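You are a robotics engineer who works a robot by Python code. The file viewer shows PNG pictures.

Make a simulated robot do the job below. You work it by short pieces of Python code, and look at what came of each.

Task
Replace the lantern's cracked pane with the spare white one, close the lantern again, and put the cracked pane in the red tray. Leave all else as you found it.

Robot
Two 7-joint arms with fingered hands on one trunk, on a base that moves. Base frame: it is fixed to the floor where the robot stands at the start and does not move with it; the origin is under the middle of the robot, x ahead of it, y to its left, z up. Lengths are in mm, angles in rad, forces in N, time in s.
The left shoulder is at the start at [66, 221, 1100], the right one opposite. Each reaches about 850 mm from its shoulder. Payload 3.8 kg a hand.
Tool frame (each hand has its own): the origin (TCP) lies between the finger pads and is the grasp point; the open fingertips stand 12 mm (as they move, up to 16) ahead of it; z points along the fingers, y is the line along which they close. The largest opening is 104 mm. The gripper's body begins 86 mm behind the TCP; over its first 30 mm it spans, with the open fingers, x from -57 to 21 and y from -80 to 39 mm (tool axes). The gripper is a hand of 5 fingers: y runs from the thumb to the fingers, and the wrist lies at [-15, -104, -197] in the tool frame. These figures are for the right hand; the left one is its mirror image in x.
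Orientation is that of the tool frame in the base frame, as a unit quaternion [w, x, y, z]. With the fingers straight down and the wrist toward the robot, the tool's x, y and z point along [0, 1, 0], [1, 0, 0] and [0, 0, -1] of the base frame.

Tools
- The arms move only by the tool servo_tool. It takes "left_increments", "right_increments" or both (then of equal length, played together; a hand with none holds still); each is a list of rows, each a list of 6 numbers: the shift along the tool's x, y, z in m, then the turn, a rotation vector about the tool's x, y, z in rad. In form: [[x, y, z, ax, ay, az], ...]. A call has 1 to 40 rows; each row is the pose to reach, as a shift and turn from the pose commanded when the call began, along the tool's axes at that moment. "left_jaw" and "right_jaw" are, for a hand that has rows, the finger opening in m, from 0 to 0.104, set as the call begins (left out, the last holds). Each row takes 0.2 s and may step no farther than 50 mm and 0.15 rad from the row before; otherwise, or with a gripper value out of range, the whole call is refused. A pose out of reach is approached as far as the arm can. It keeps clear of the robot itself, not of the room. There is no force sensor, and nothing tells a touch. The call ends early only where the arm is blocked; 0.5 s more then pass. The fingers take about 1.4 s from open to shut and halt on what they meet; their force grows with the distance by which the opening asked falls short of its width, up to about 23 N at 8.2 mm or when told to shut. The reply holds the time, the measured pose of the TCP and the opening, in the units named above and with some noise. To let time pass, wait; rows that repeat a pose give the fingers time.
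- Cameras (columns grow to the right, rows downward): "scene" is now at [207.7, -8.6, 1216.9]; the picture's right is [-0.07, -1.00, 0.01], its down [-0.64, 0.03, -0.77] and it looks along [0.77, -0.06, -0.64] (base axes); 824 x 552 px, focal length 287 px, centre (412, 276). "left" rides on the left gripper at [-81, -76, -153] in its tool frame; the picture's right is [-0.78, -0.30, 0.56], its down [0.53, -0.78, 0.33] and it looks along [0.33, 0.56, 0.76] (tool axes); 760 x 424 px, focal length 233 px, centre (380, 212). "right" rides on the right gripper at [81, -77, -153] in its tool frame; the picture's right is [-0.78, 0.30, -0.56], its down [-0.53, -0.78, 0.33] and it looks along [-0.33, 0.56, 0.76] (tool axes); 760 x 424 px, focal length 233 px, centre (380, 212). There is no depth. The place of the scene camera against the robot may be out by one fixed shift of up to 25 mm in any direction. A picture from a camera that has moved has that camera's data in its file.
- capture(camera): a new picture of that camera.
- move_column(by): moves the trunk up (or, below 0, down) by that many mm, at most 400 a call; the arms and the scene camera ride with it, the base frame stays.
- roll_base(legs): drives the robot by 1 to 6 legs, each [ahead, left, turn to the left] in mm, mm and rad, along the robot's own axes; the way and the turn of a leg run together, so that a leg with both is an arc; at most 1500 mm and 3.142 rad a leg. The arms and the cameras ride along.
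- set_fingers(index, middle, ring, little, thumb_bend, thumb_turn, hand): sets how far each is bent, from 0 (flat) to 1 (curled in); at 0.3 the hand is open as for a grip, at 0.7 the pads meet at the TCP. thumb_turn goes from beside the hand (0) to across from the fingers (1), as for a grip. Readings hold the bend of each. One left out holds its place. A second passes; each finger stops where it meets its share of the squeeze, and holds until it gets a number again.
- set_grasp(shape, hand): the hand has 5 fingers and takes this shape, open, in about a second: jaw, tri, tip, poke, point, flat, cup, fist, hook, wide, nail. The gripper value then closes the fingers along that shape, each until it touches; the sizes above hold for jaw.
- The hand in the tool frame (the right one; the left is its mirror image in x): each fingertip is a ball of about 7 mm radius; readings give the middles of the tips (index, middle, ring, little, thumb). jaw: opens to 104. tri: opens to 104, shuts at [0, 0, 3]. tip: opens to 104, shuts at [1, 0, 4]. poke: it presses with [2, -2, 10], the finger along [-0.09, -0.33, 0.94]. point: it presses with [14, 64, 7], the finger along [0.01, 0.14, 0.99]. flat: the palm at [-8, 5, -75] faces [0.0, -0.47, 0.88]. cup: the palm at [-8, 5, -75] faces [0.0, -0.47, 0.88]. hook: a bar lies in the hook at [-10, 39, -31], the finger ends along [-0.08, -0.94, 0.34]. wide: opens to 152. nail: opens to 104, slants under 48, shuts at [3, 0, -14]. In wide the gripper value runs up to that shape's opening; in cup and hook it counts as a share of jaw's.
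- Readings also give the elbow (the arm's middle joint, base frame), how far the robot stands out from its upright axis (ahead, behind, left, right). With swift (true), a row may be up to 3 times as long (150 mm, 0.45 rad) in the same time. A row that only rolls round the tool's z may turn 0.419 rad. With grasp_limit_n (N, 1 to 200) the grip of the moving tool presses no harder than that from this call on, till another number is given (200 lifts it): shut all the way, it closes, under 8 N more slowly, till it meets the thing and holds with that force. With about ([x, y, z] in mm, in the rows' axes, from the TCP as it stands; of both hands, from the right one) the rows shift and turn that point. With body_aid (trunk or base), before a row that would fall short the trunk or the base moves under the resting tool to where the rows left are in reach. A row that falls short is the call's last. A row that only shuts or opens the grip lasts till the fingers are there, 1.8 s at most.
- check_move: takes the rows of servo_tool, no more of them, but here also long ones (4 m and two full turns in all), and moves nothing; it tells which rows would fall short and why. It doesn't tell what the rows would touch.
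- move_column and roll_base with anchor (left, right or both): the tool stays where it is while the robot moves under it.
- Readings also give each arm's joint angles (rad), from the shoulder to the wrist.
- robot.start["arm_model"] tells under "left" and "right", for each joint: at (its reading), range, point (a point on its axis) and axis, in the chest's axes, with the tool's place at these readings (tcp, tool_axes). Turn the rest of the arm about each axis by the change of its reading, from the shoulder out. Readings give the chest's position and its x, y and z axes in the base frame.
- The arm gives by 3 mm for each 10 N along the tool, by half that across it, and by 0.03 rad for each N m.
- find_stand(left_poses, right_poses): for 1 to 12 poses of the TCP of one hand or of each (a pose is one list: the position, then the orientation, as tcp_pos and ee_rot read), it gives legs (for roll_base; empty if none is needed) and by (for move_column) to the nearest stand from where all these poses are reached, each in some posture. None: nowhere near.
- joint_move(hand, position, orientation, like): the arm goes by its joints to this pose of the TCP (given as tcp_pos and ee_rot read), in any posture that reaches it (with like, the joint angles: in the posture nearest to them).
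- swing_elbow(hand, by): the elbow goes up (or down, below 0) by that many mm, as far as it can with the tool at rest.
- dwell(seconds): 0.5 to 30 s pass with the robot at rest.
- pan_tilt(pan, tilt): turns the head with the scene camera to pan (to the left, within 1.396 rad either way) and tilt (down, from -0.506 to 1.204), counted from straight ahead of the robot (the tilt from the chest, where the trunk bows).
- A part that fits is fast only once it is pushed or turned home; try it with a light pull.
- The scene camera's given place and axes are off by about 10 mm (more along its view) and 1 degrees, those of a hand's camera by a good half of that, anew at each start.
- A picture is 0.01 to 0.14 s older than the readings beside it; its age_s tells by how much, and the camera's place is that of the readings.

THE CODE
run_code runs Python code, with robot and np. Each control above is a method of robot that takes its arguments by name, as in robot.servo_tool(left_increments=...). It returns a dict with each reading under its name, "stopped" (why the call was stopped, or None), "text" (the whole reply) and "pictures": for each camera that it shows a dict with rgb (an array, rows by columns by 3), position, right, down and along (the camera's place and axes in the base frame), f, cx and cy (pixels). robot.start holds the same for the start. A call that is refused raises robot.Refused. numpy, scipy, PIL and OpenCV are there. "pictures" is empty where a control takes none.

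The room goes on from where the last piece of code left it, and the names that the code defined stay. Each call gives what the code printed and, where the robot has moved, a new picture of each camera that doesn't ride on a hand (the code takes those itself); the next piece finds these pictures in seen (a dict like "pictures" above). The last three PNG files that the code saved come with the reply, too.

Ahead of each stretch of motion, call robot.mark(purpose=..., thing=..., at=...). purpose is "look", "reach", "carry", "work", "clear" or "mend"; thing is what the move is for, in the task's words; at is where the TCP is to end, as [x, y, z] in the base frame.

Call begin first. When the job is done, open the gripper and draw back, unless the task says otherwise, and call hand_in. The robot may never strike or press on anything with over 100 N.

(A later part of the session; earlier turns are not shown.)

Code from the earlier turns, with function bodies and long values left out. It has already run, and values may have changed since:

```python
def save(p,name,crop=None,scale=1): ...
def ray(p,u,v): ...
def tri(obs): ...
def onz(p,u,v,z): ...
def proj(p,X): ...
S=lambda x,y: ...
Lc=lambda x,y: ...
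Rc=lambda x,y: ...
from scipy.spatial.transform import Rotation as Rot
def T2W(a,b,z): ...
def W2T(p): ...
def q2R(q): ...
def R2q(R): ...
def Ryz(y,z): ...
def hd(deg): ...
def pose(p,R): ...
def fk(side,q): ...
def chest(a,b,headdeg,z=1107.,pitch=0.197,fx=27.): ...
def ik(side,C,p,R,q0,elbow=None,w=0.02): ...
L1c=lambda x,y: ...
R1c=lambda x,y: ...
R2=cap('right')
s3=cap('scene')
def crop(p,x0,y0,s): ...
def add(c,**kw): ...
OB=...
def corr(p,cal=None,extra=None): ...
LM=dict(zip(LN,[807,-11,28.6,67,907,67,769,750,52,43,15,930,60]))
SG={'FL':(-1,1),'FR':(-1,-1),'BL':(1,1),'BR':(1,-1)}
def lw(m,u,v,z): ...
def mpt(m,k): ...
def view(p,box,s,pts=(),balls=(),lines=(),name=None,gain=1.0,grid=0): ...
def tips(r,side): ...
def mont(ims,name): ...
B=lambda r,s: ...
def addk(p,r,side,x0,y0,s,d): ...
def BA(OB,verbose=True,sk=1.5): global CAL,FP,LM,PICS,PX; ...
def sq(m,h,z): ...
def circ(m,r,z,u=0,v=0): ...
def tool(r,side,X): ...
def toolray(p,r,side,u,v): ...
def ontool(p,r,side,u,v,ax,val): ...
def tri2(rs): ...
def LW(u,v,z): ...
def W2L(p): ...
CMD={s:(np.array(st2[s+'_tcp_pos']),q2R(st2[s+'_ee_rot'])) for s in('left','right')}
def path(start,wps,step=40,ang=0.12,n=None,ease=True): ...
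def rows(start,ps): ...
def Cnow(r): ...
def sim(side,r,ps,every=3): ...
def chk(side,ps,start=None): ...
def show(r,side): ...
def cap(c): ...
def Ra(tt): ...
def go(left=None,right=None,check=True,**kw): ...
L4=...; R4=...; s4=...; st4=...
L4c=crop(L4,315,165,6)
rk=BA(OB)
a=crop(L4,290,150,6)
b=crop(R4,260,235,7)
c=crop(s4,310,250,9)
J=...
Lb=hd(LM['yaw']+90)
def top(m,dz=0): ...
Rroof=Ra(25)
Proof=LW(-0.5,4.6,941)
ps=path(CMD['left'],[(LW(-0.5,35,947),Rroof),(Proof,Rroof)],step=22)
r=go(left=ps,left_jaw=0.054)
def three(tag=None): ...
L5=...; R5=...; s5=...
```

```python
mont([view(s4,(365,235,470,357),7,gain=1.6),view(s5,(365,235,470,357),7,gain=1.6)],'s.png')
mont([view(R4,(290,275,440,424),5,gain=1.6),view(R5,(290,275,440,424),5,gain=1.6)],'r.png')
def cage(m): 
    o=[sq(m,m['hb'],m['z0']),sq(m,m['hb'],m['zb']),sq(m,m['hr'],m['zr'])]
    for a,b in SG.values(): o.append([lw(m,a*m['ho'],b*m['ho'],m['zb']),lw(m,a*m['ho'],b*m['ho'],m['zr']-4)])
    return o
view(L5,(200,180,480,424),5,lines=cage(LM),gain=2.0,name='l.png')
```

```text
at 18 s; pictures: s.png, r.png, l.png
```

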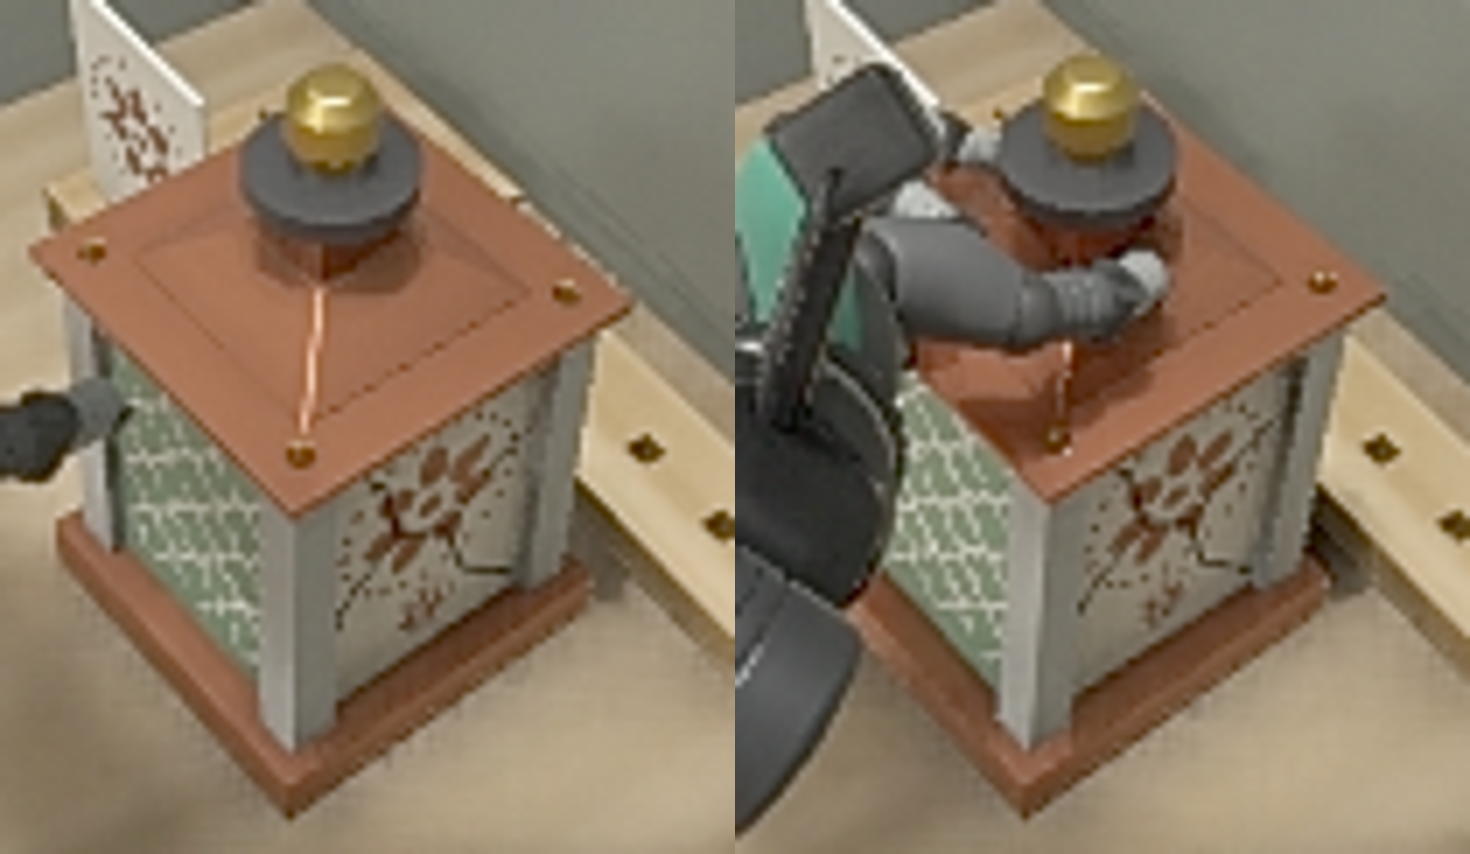

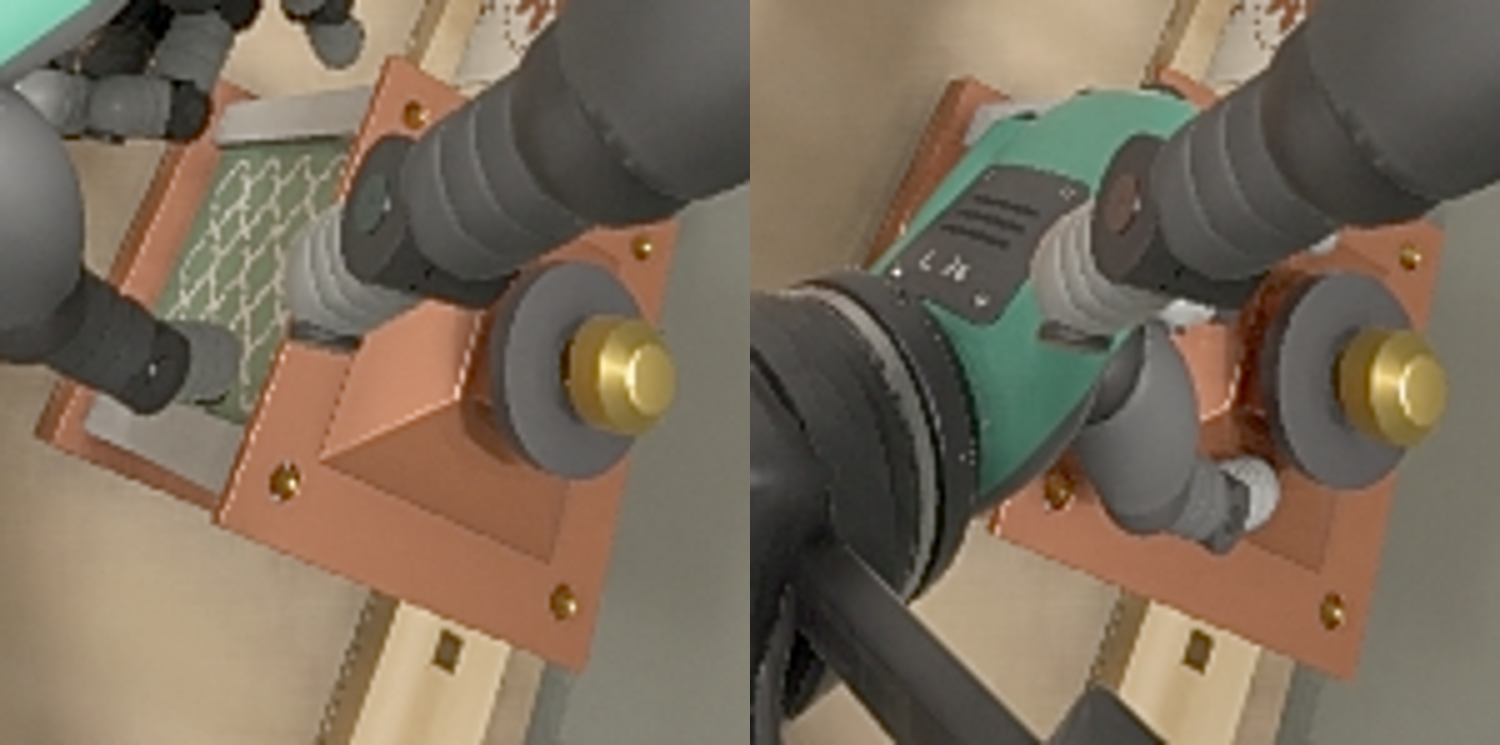

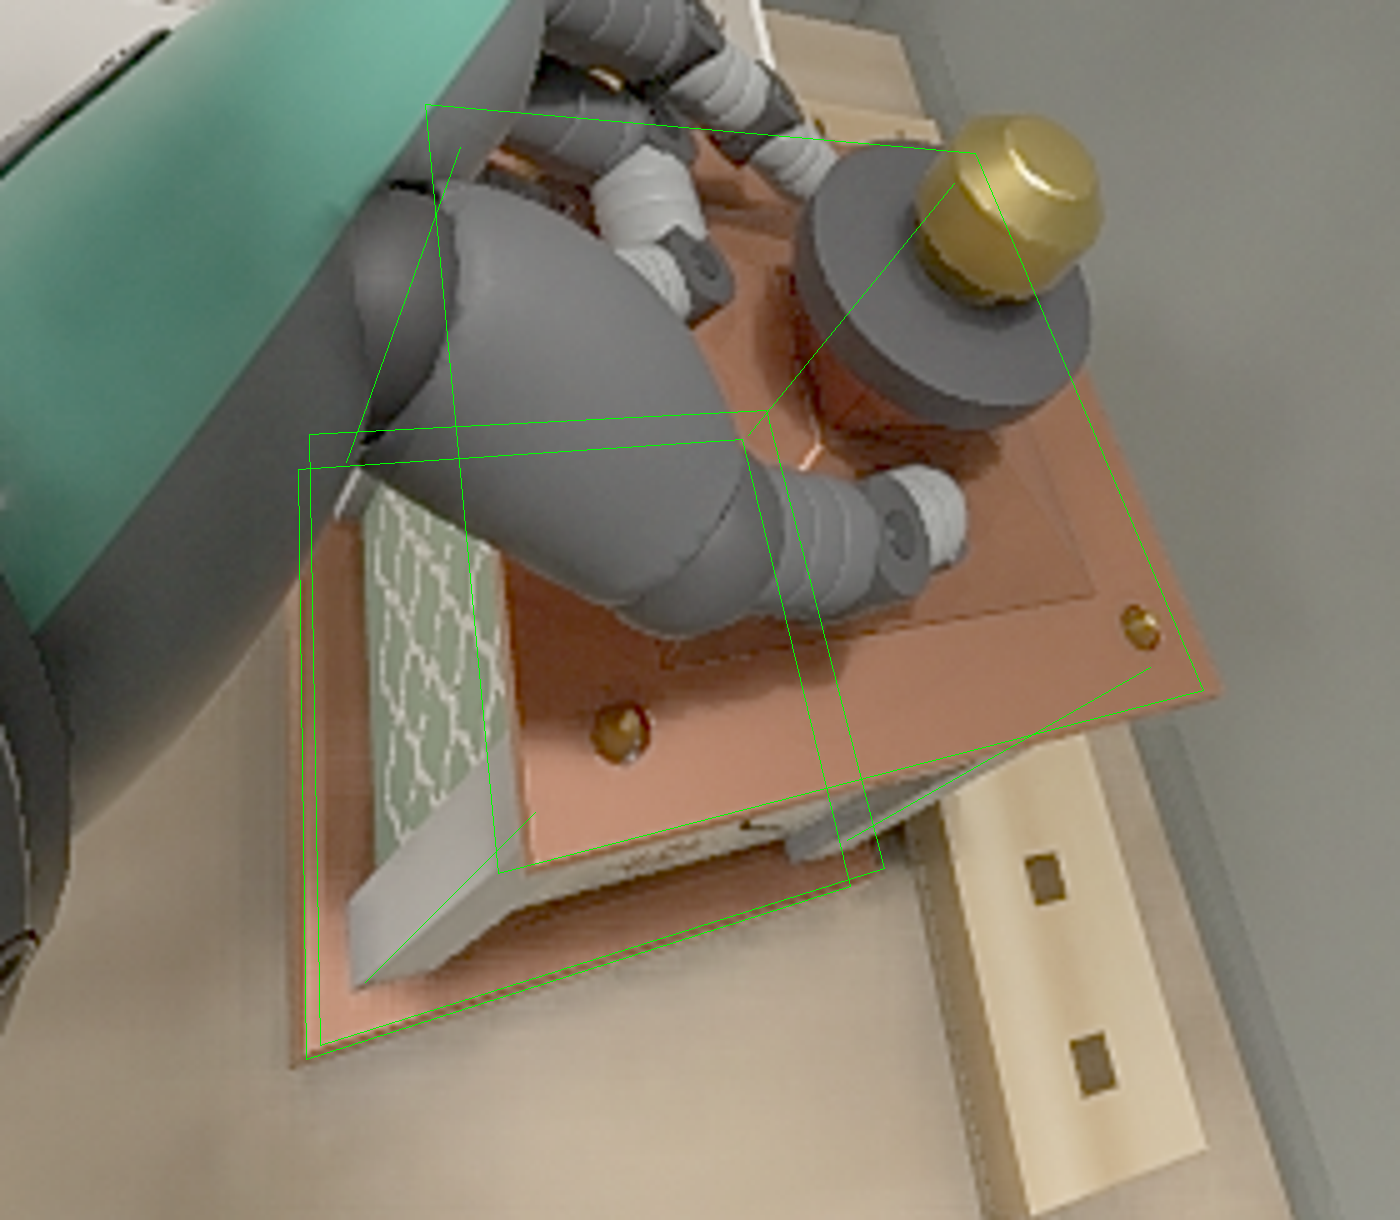

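```python
Rroof=Ra(31.5)
tipc=LW(0.5,1.5,939.8)
Proof=tipc-Rroof[:,2]*4
robot.mark(purpose='mend',thing='lantern roof',at=[float(v) for v in Proof])
r=go(left=path(CMD['left'],[(Proof,Rroof)],n=3))
if r:
    st6=r;L6,R6,s6=three()
    view(L6,(200,140,480,424),4.5,name='l.png',balls=B(r,'left')[::4],lines=cage(LM),gain=1.8)
    mont([view(s4,(365,235,470,357),7,gain=1.6,lines=cage(LM)[:3]),view(s6,(365,235,470,357),7,gain=1.6,lines=cage(LM)[:3])],'s.png')
    mont([view(R4,(290,275,440,424),5,gain=1.6,lines=cage(LM)[:3]),view(R6,(290,275,440,424),5,gain=1.6,lines=cage(LM)[:3])],'r.png')
```

```text
None t 19.1 left L [ -0.32   3.14 942.2 ] T [ 709.37 -338.33  942.2 ] w 54.1 elb [ 446.94  130.95 1023.9 ] q [0.735, -0.201, -1.253, 1.264, -0.002, -0.639, 1.866]
  bend [0.49, 0.93, 0.95, 0.96, 0.49, 1.0] tips [[0.3, 34.5, 3.7], [8.6, -3.8, -46.9], [25.1, -7.4, -55.1], [35.2, -7.5, -61.0], [0.2, -35.5, 2.6]]
  err [ 0.1  -1.95  0.31] [-0.33  0.89 -3.68] chest [231.7, 73.5, 1239.7]
at 19 s; pictures: scene, l.png, s.png, r.png
```

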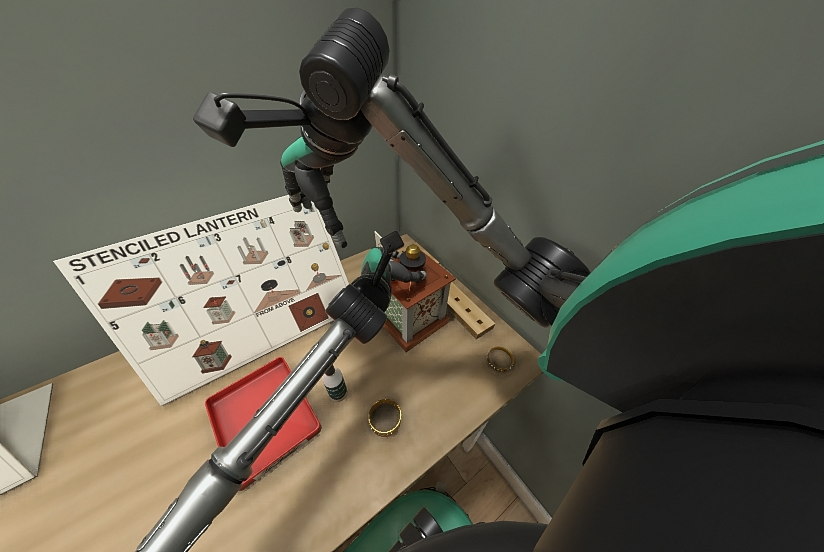

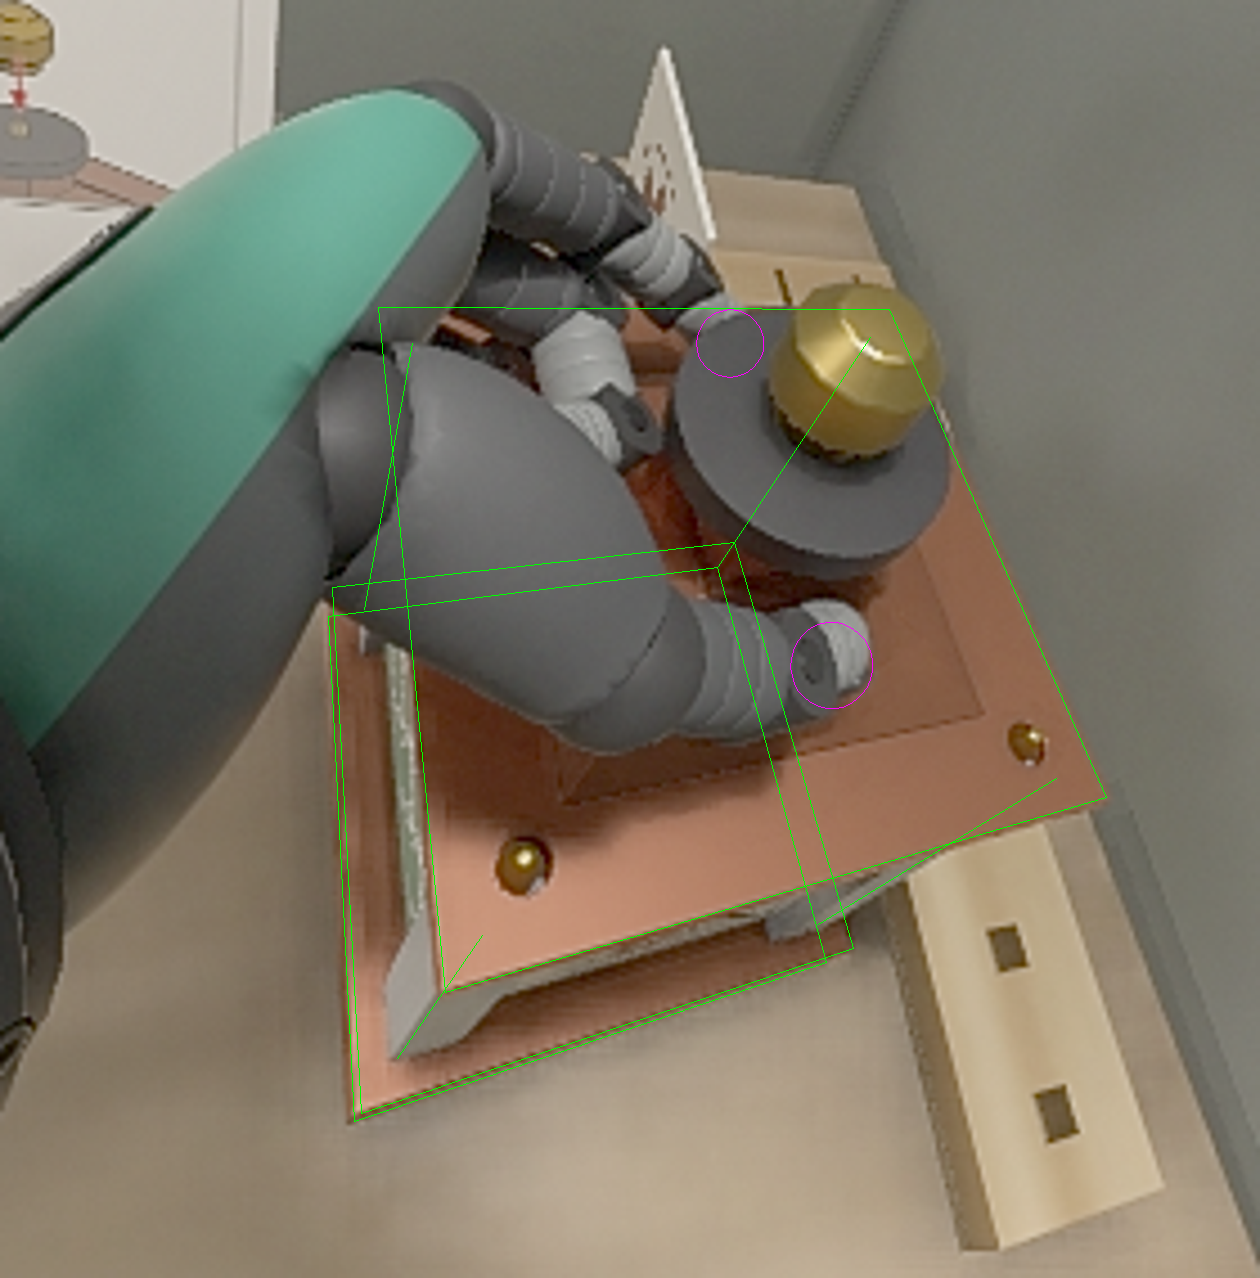

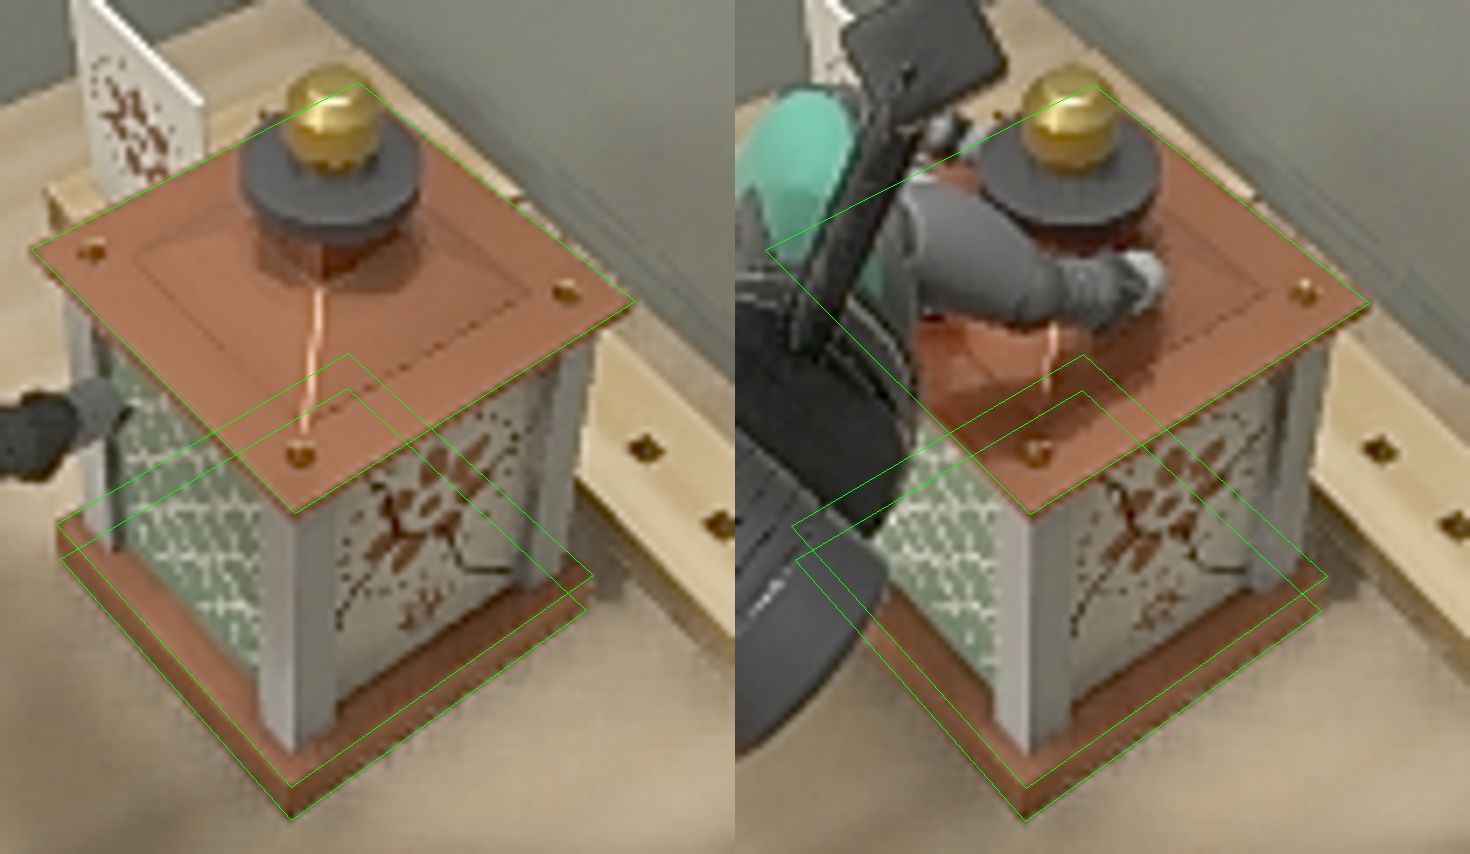

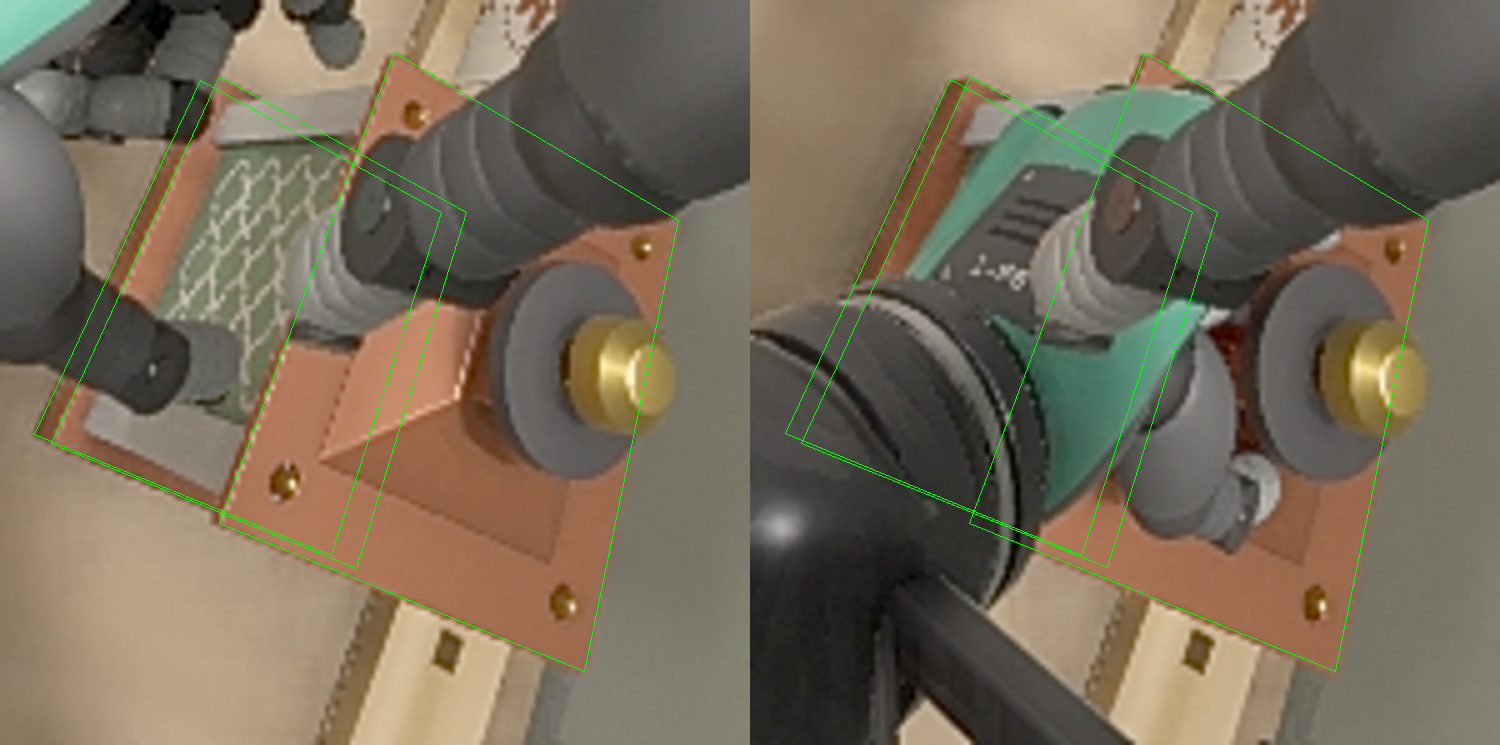

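```python
robot.mark(purpose='reach',thing='lantern roof',at=[float(v) for v in Proof])
r=go(left=[CMD['left']],left_jaw=0.0,grasp_limit_n=14)
if r:
    st7=r;L7,R7,s7=three()
    view(L7,(200,140,480,424),4.5,name='l.png',balls=B(r,'left')[::4],lines=cage(LM),gain=1.8)
    mont([view(s7,(365,235,470,357),7,gain=1.6,lines=cage(LM)[:3]),view(R7,(290,275,440,424),5.7,gain=1.6,lines=cage(LM)[:3])],'s.png')
```

```text
None t 20.8 left L [ -0.45   3.32 942.  ] T [ 709.23 -338.16  942.  ] w 25.4 elb [ 446.94  130.95 1023.9 ] q [0.733, -0.201, -1.251, 1.264, -0.002, -0.637, 1.864]
  bend [0.62, 0.94, 0.96, 0.97, 0.59, 1.0] tips [[-1.6, 17.2, 4.0], [8.4, -4.6, -49.2], [24.8, -6.6, -57.3], [36.1, -8.0, -63.8], [-0.7, -22.9, 2.9]]
  err [-0.1  -1.85  0.11] [-0.33  0.89 -3.68] chest [231.5, 73.5, 1239.7]
at 21 s; pictures: scene, l.png, s.png
```

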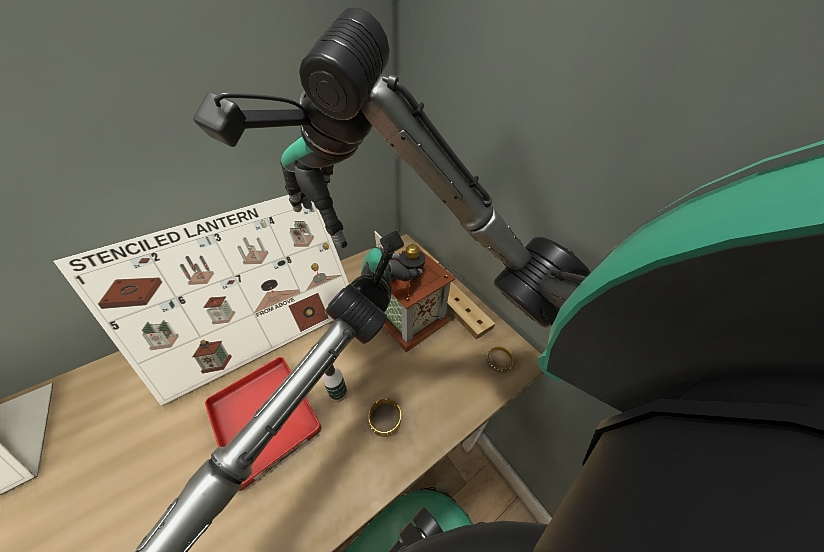

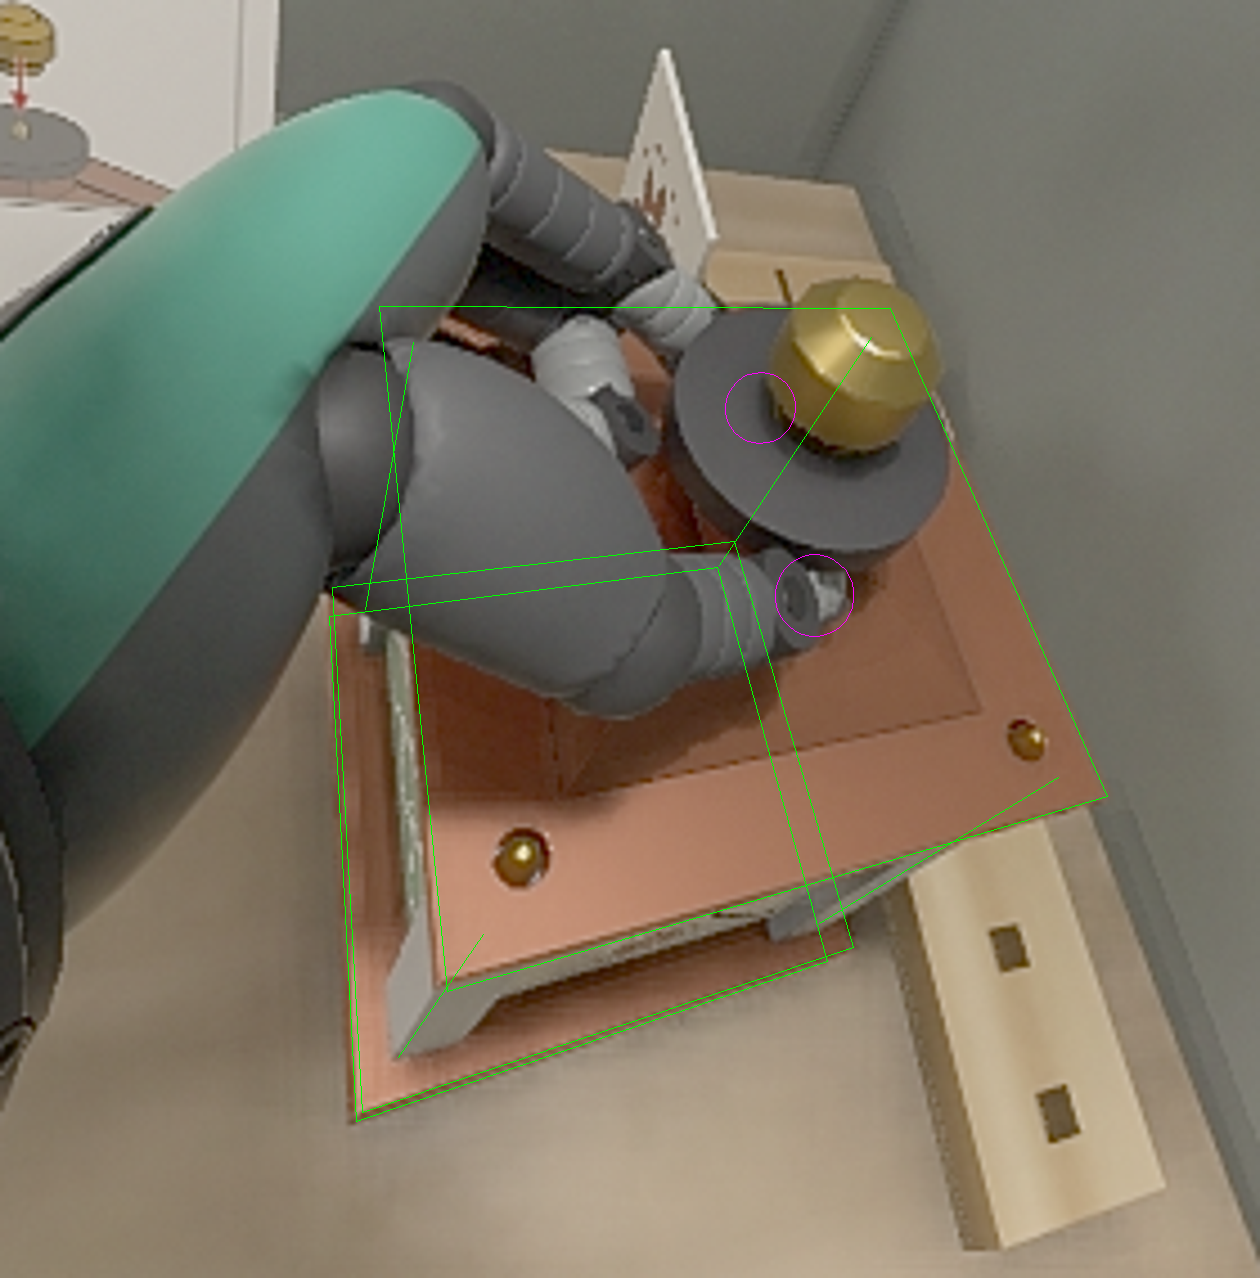

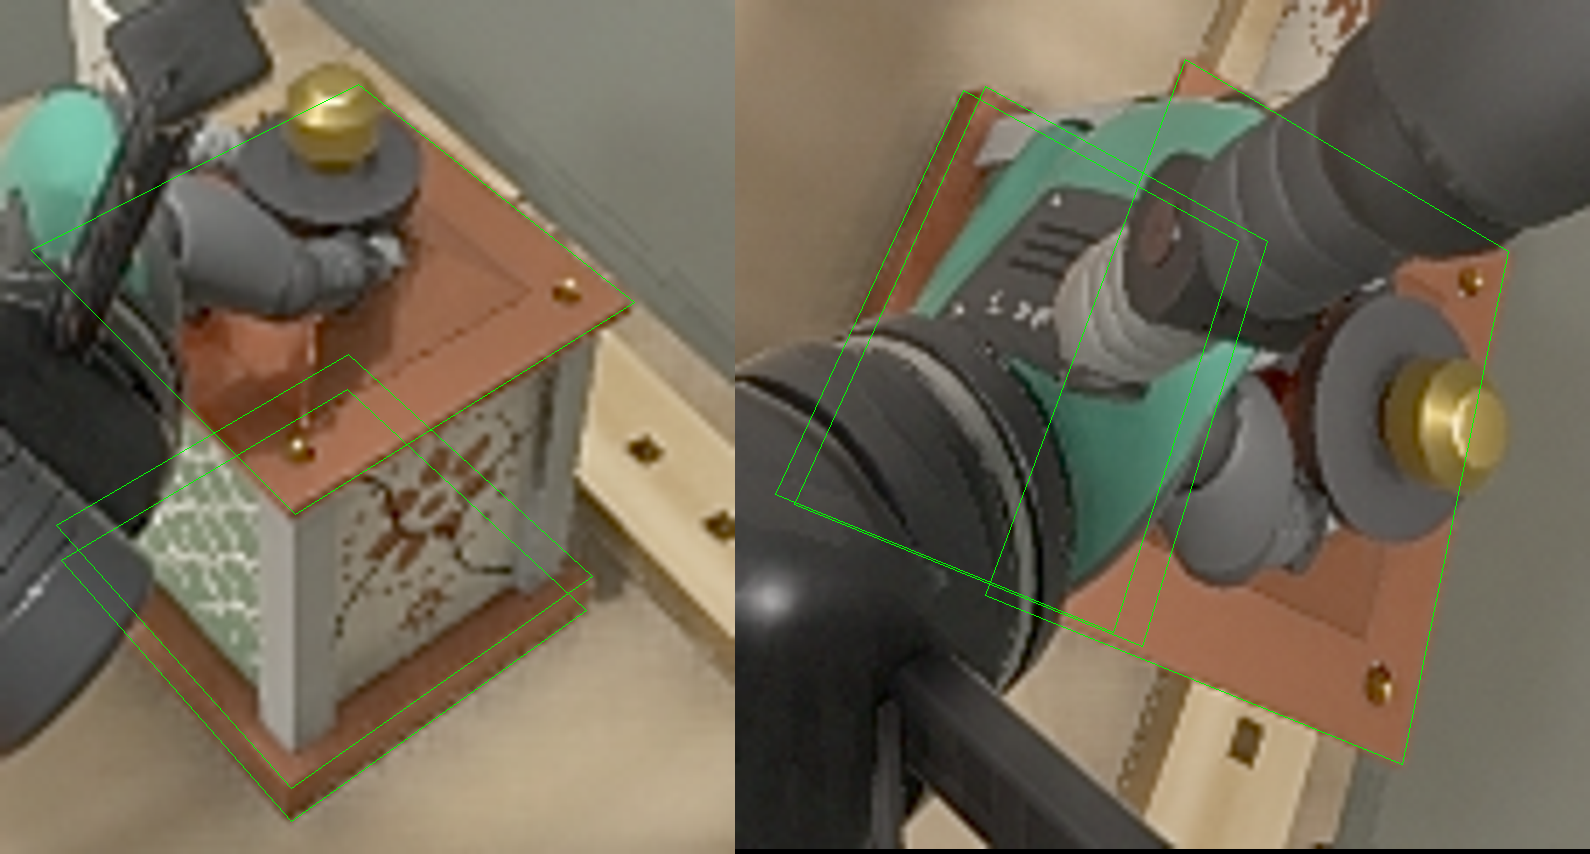

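```python
robot.mark(purpose='work',thing='lantern roof',at=[float(v) for v in Proof+[0,0,24]])
r=go(left=[(Proof+[0,0,z],Rroof) for z in (2,5,9,14,20,24)])
def roofl(m,dz): return top(m,dz)[:2]
if r:
    st8=r;L8,R8,s8=three()
    mont([view(L7,(270,180,470,400),3.8,gain=1.8),view(L8,(270,180,470,400),3.8,gain=1.8)],'l.png')
    mont([view(s8,(365,225,470,357),7,gain=1.6,lines=cage(LM)[:2]+roofl(LM,24)),view(R8,(290,275,460,424),5,gain=1.6,lines=cage(LM)[:2]+roofl(LM,24))],'s.png')
```

```text
None t 22.6 left L [  0.09   3.71 965.4 ] T [ 709.75 -337.74  965.4 ] w 23.9 elb [ 481.71  139.72 1057.2 ] q [0.911, -0.162, -1.395, 1.311, 0.066, -0.688, 2.056]
  bend [0.61, 1.0, 1.0, 1.0, 0.59, 1.0] tips [[-0.3, 16.8, 3.7], [8.1, -1.8, -59.3], [25.4, -4.9, -65.3], [36.4, -5.5, -71.0], [-0.4, -22.3, 2.5]]
  err [ 0.2  -1.25 -0.49] [ 0.57  2.39 -4.18] chest [232.0, 73.5, 1239.6]
at 23 s; pictures: scene, l.png, s.png
```

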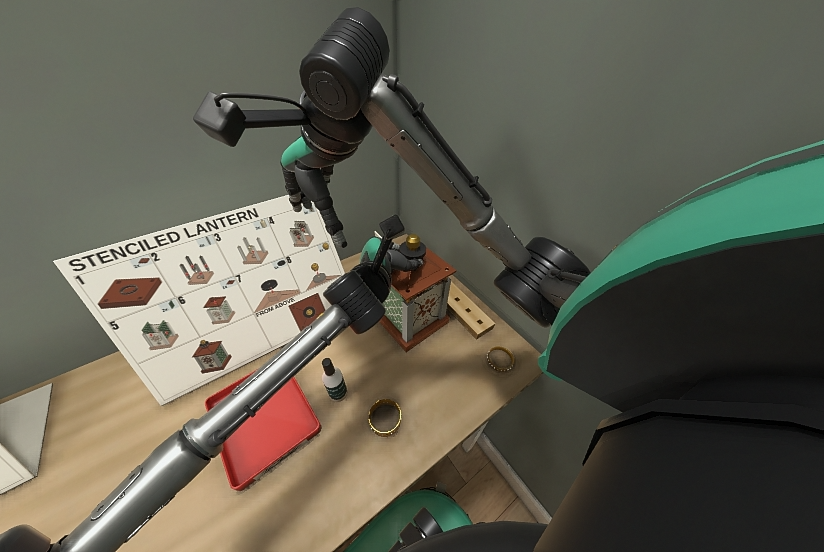

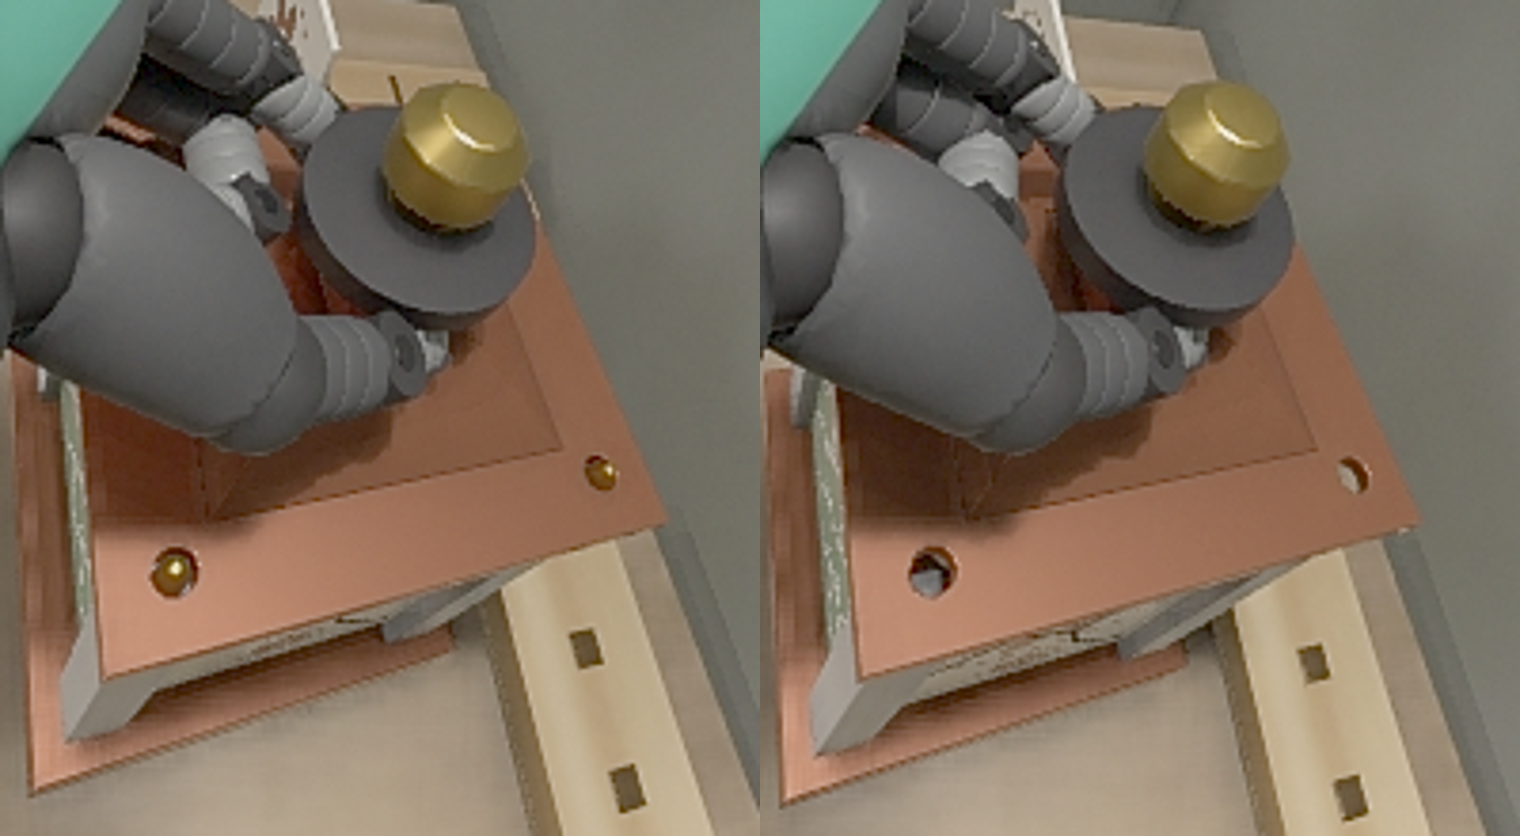

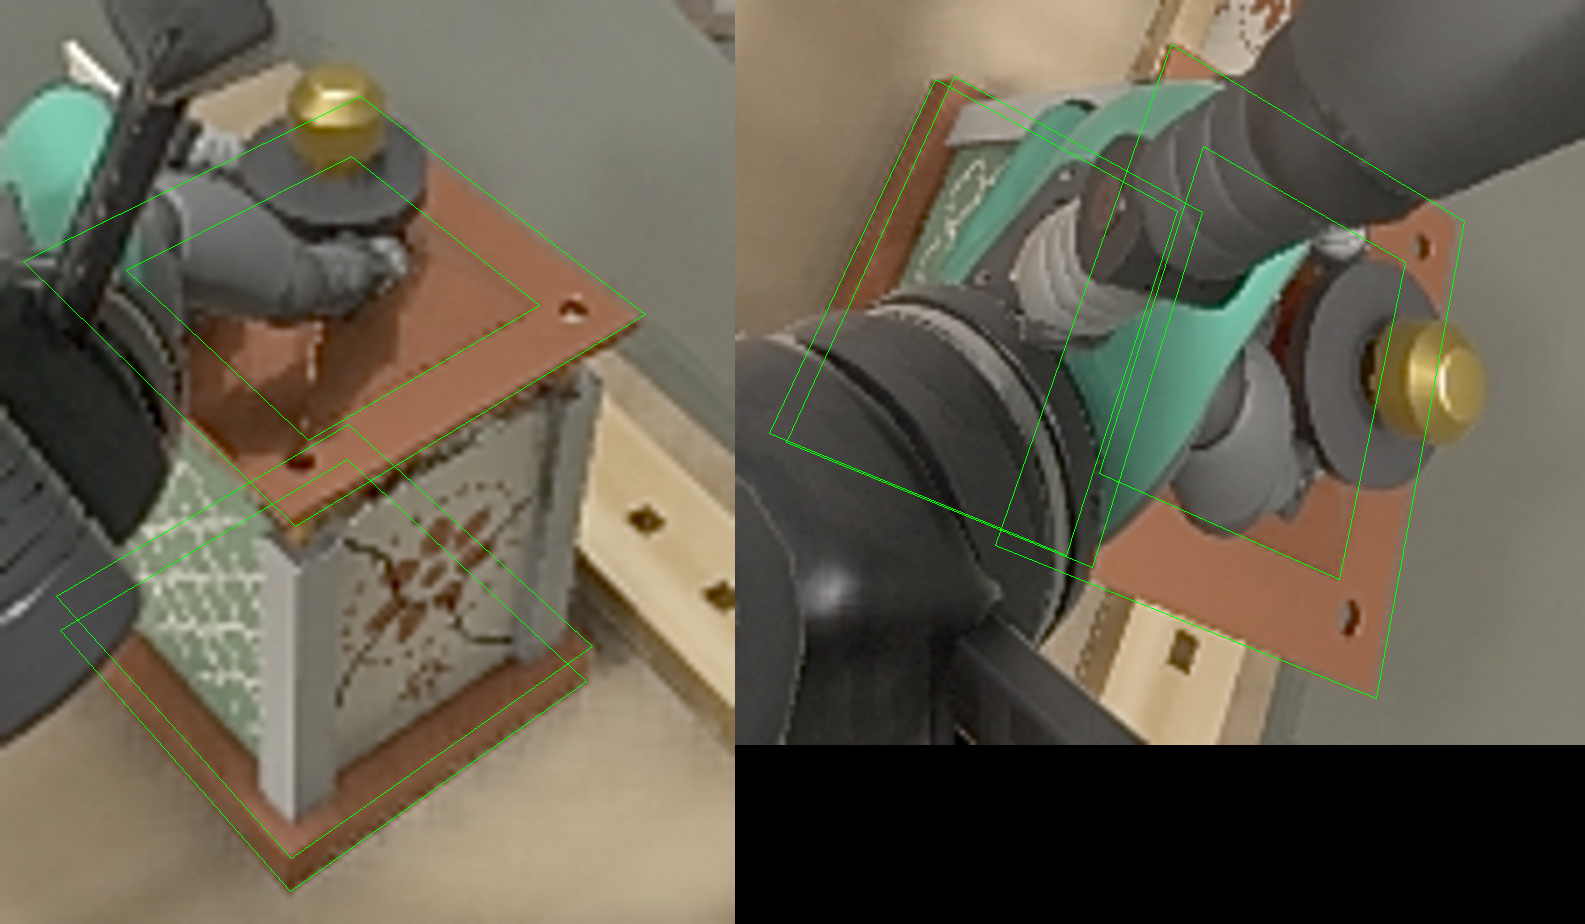

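```python
trayR=[W2T(onz(corr(R2),x/2,y/2,785)) for x,y in [(285,348),(470,452),(290,662),(10,558)]]
trayS=[W2T(onz(corr(s3),x,y,785)) for x,y in [(204,401),(284,357),(322,431),(235,491)]]
print(np.array(trayR),np.array(trayS))
print([W2T(tri([(corr(R2),a/2,b/2),(corr(s3),c,d)])[0]) for (a,b),(c,d) in zip([(285,348),(470,452),(290,662),(10,558)],[(204,401),(284,357),(322,431),(235,491)])])
Ppark=T2W(700,255,975);Rpark=Rot.from_euler('z',20,degrees=True).as_matrix()@Rroof
ps=path(CMD['left'],[(LW(0,70,975),Rroof),(Ppark,Rpark)],step=32,ease=True)
# gentler start
ps=[(Proof+[0,0,27]+Lb*5,Rroof)]+ps
sim('left',r,ps,5);print(len(ps),chk('left',ps))
```

```text
[[762.41  95.09 785.  ]
 [771.72 -53.07 785.  ]
 [596.74 -63.36 785.  ]
 [588.21  81.63 785.  ]] [[763.09  96.51 785.  ]
 [767.75 -54.48 785.  ]
 [587.89 -61.77 785.  ]
 [585.33  81.31 785.  ]]
[array([762.6 ,  95.75, 785.16]), array([773.73, -53.04, 777.05]), array([594.91, -61.2 , 767.06]), array([587.5 ,  83.35, 779.81])]
0 0.0 [0.91, -0.14, -1.39, 1.35, 0.07, -0.7, 2.06] tcp [ 710. -332.  969.] elb [ 484.  148. 1054.] wr [ 595. -162. 1059.]
5 0.0 [0.87, 0.27, -1.35, 1.79, 0.11, -0.77, 2.05] tcp [ 703. -207.  975.] elb [ 468.  266. 1044.] wr [ 581.  -43. 1065.]
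10 0.0 [0.8, 0.71, -1.27, 2.09, 0.13, -0.69, 2.1] tcp [698. -65. 975.] elb [ 410.  380. 1067.] wr [ 561.   87. 1065.]
15 0.0 [0.72, 1.15, -1.18, 2.2, 0.17, -0.45, 2.19] tcp [697.  79. 975.] elb [ 332.  458. 1131.] wr [ 546.  217. 1065.]
20 0.0 [0.55, 1.48, -1.01, 2.11, 0.05, -0.11, 2.43] tcp [699. 223. 975.] elb [ 269.  485. 1199.] wr [ 536.  346. 1065.]
22 0.0 [0.3, 1.52, -0.76, 2.06, -0.13, -0.04, 2.63] tcp [700. 255. 975.] elb [ 260.  487. 1208.] wr [ 534.  375. 1065.]
23 every row is in reach
at 23 s; pictures: scene
```

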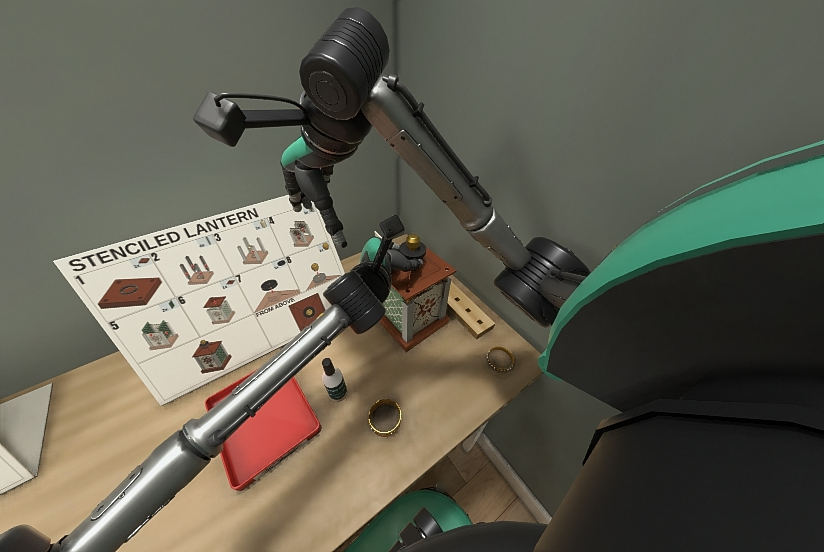

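```python
robot.mark(purpose='carry',thing='lantern roof',at=[float(v) for v in Ppark])
r=go(left=ps)
if r:
    st9=r;L9,R9,s9=three()
    mont([view(L8,(270,180,470,400),3.8,gain=1.8),view(L9,(270,180,470,400),3.8,gain=1.8)],'l.png')
    view(s9,(360,222,470,357),9,gain=1.3,name='s.png');view(R9,(290,245,440,424),7,gain=1.3,name='r.png')
```

```text
None t 28.4 left L [ 27.   594.45 973.  ] T [701.18 253.55 973.  ] w 23.9 elb [ 261.96  486.8  1210.  ] q [0.384, 1.508, -0.845, 2.053, -0.059, -0.042, 2.552]
  bend [0.62, 1.0, 1.0, 1.0, 0.59, 1.0] tips [[-0.3, 16.8, 3.7], [8.1, -1.8, -59.3], [25.4, -4.9, -65.3], [36.4, -5.5, -71.0], [-0.4, -22.3, 2.5]]
  err [ 1.67 -0.83 -2.  ] [-2.25  2.48 -1.92] chest [230.5, 73.5, 1240.7]
at 28 s; pictures: scene, l.png, s.png, r.png
```

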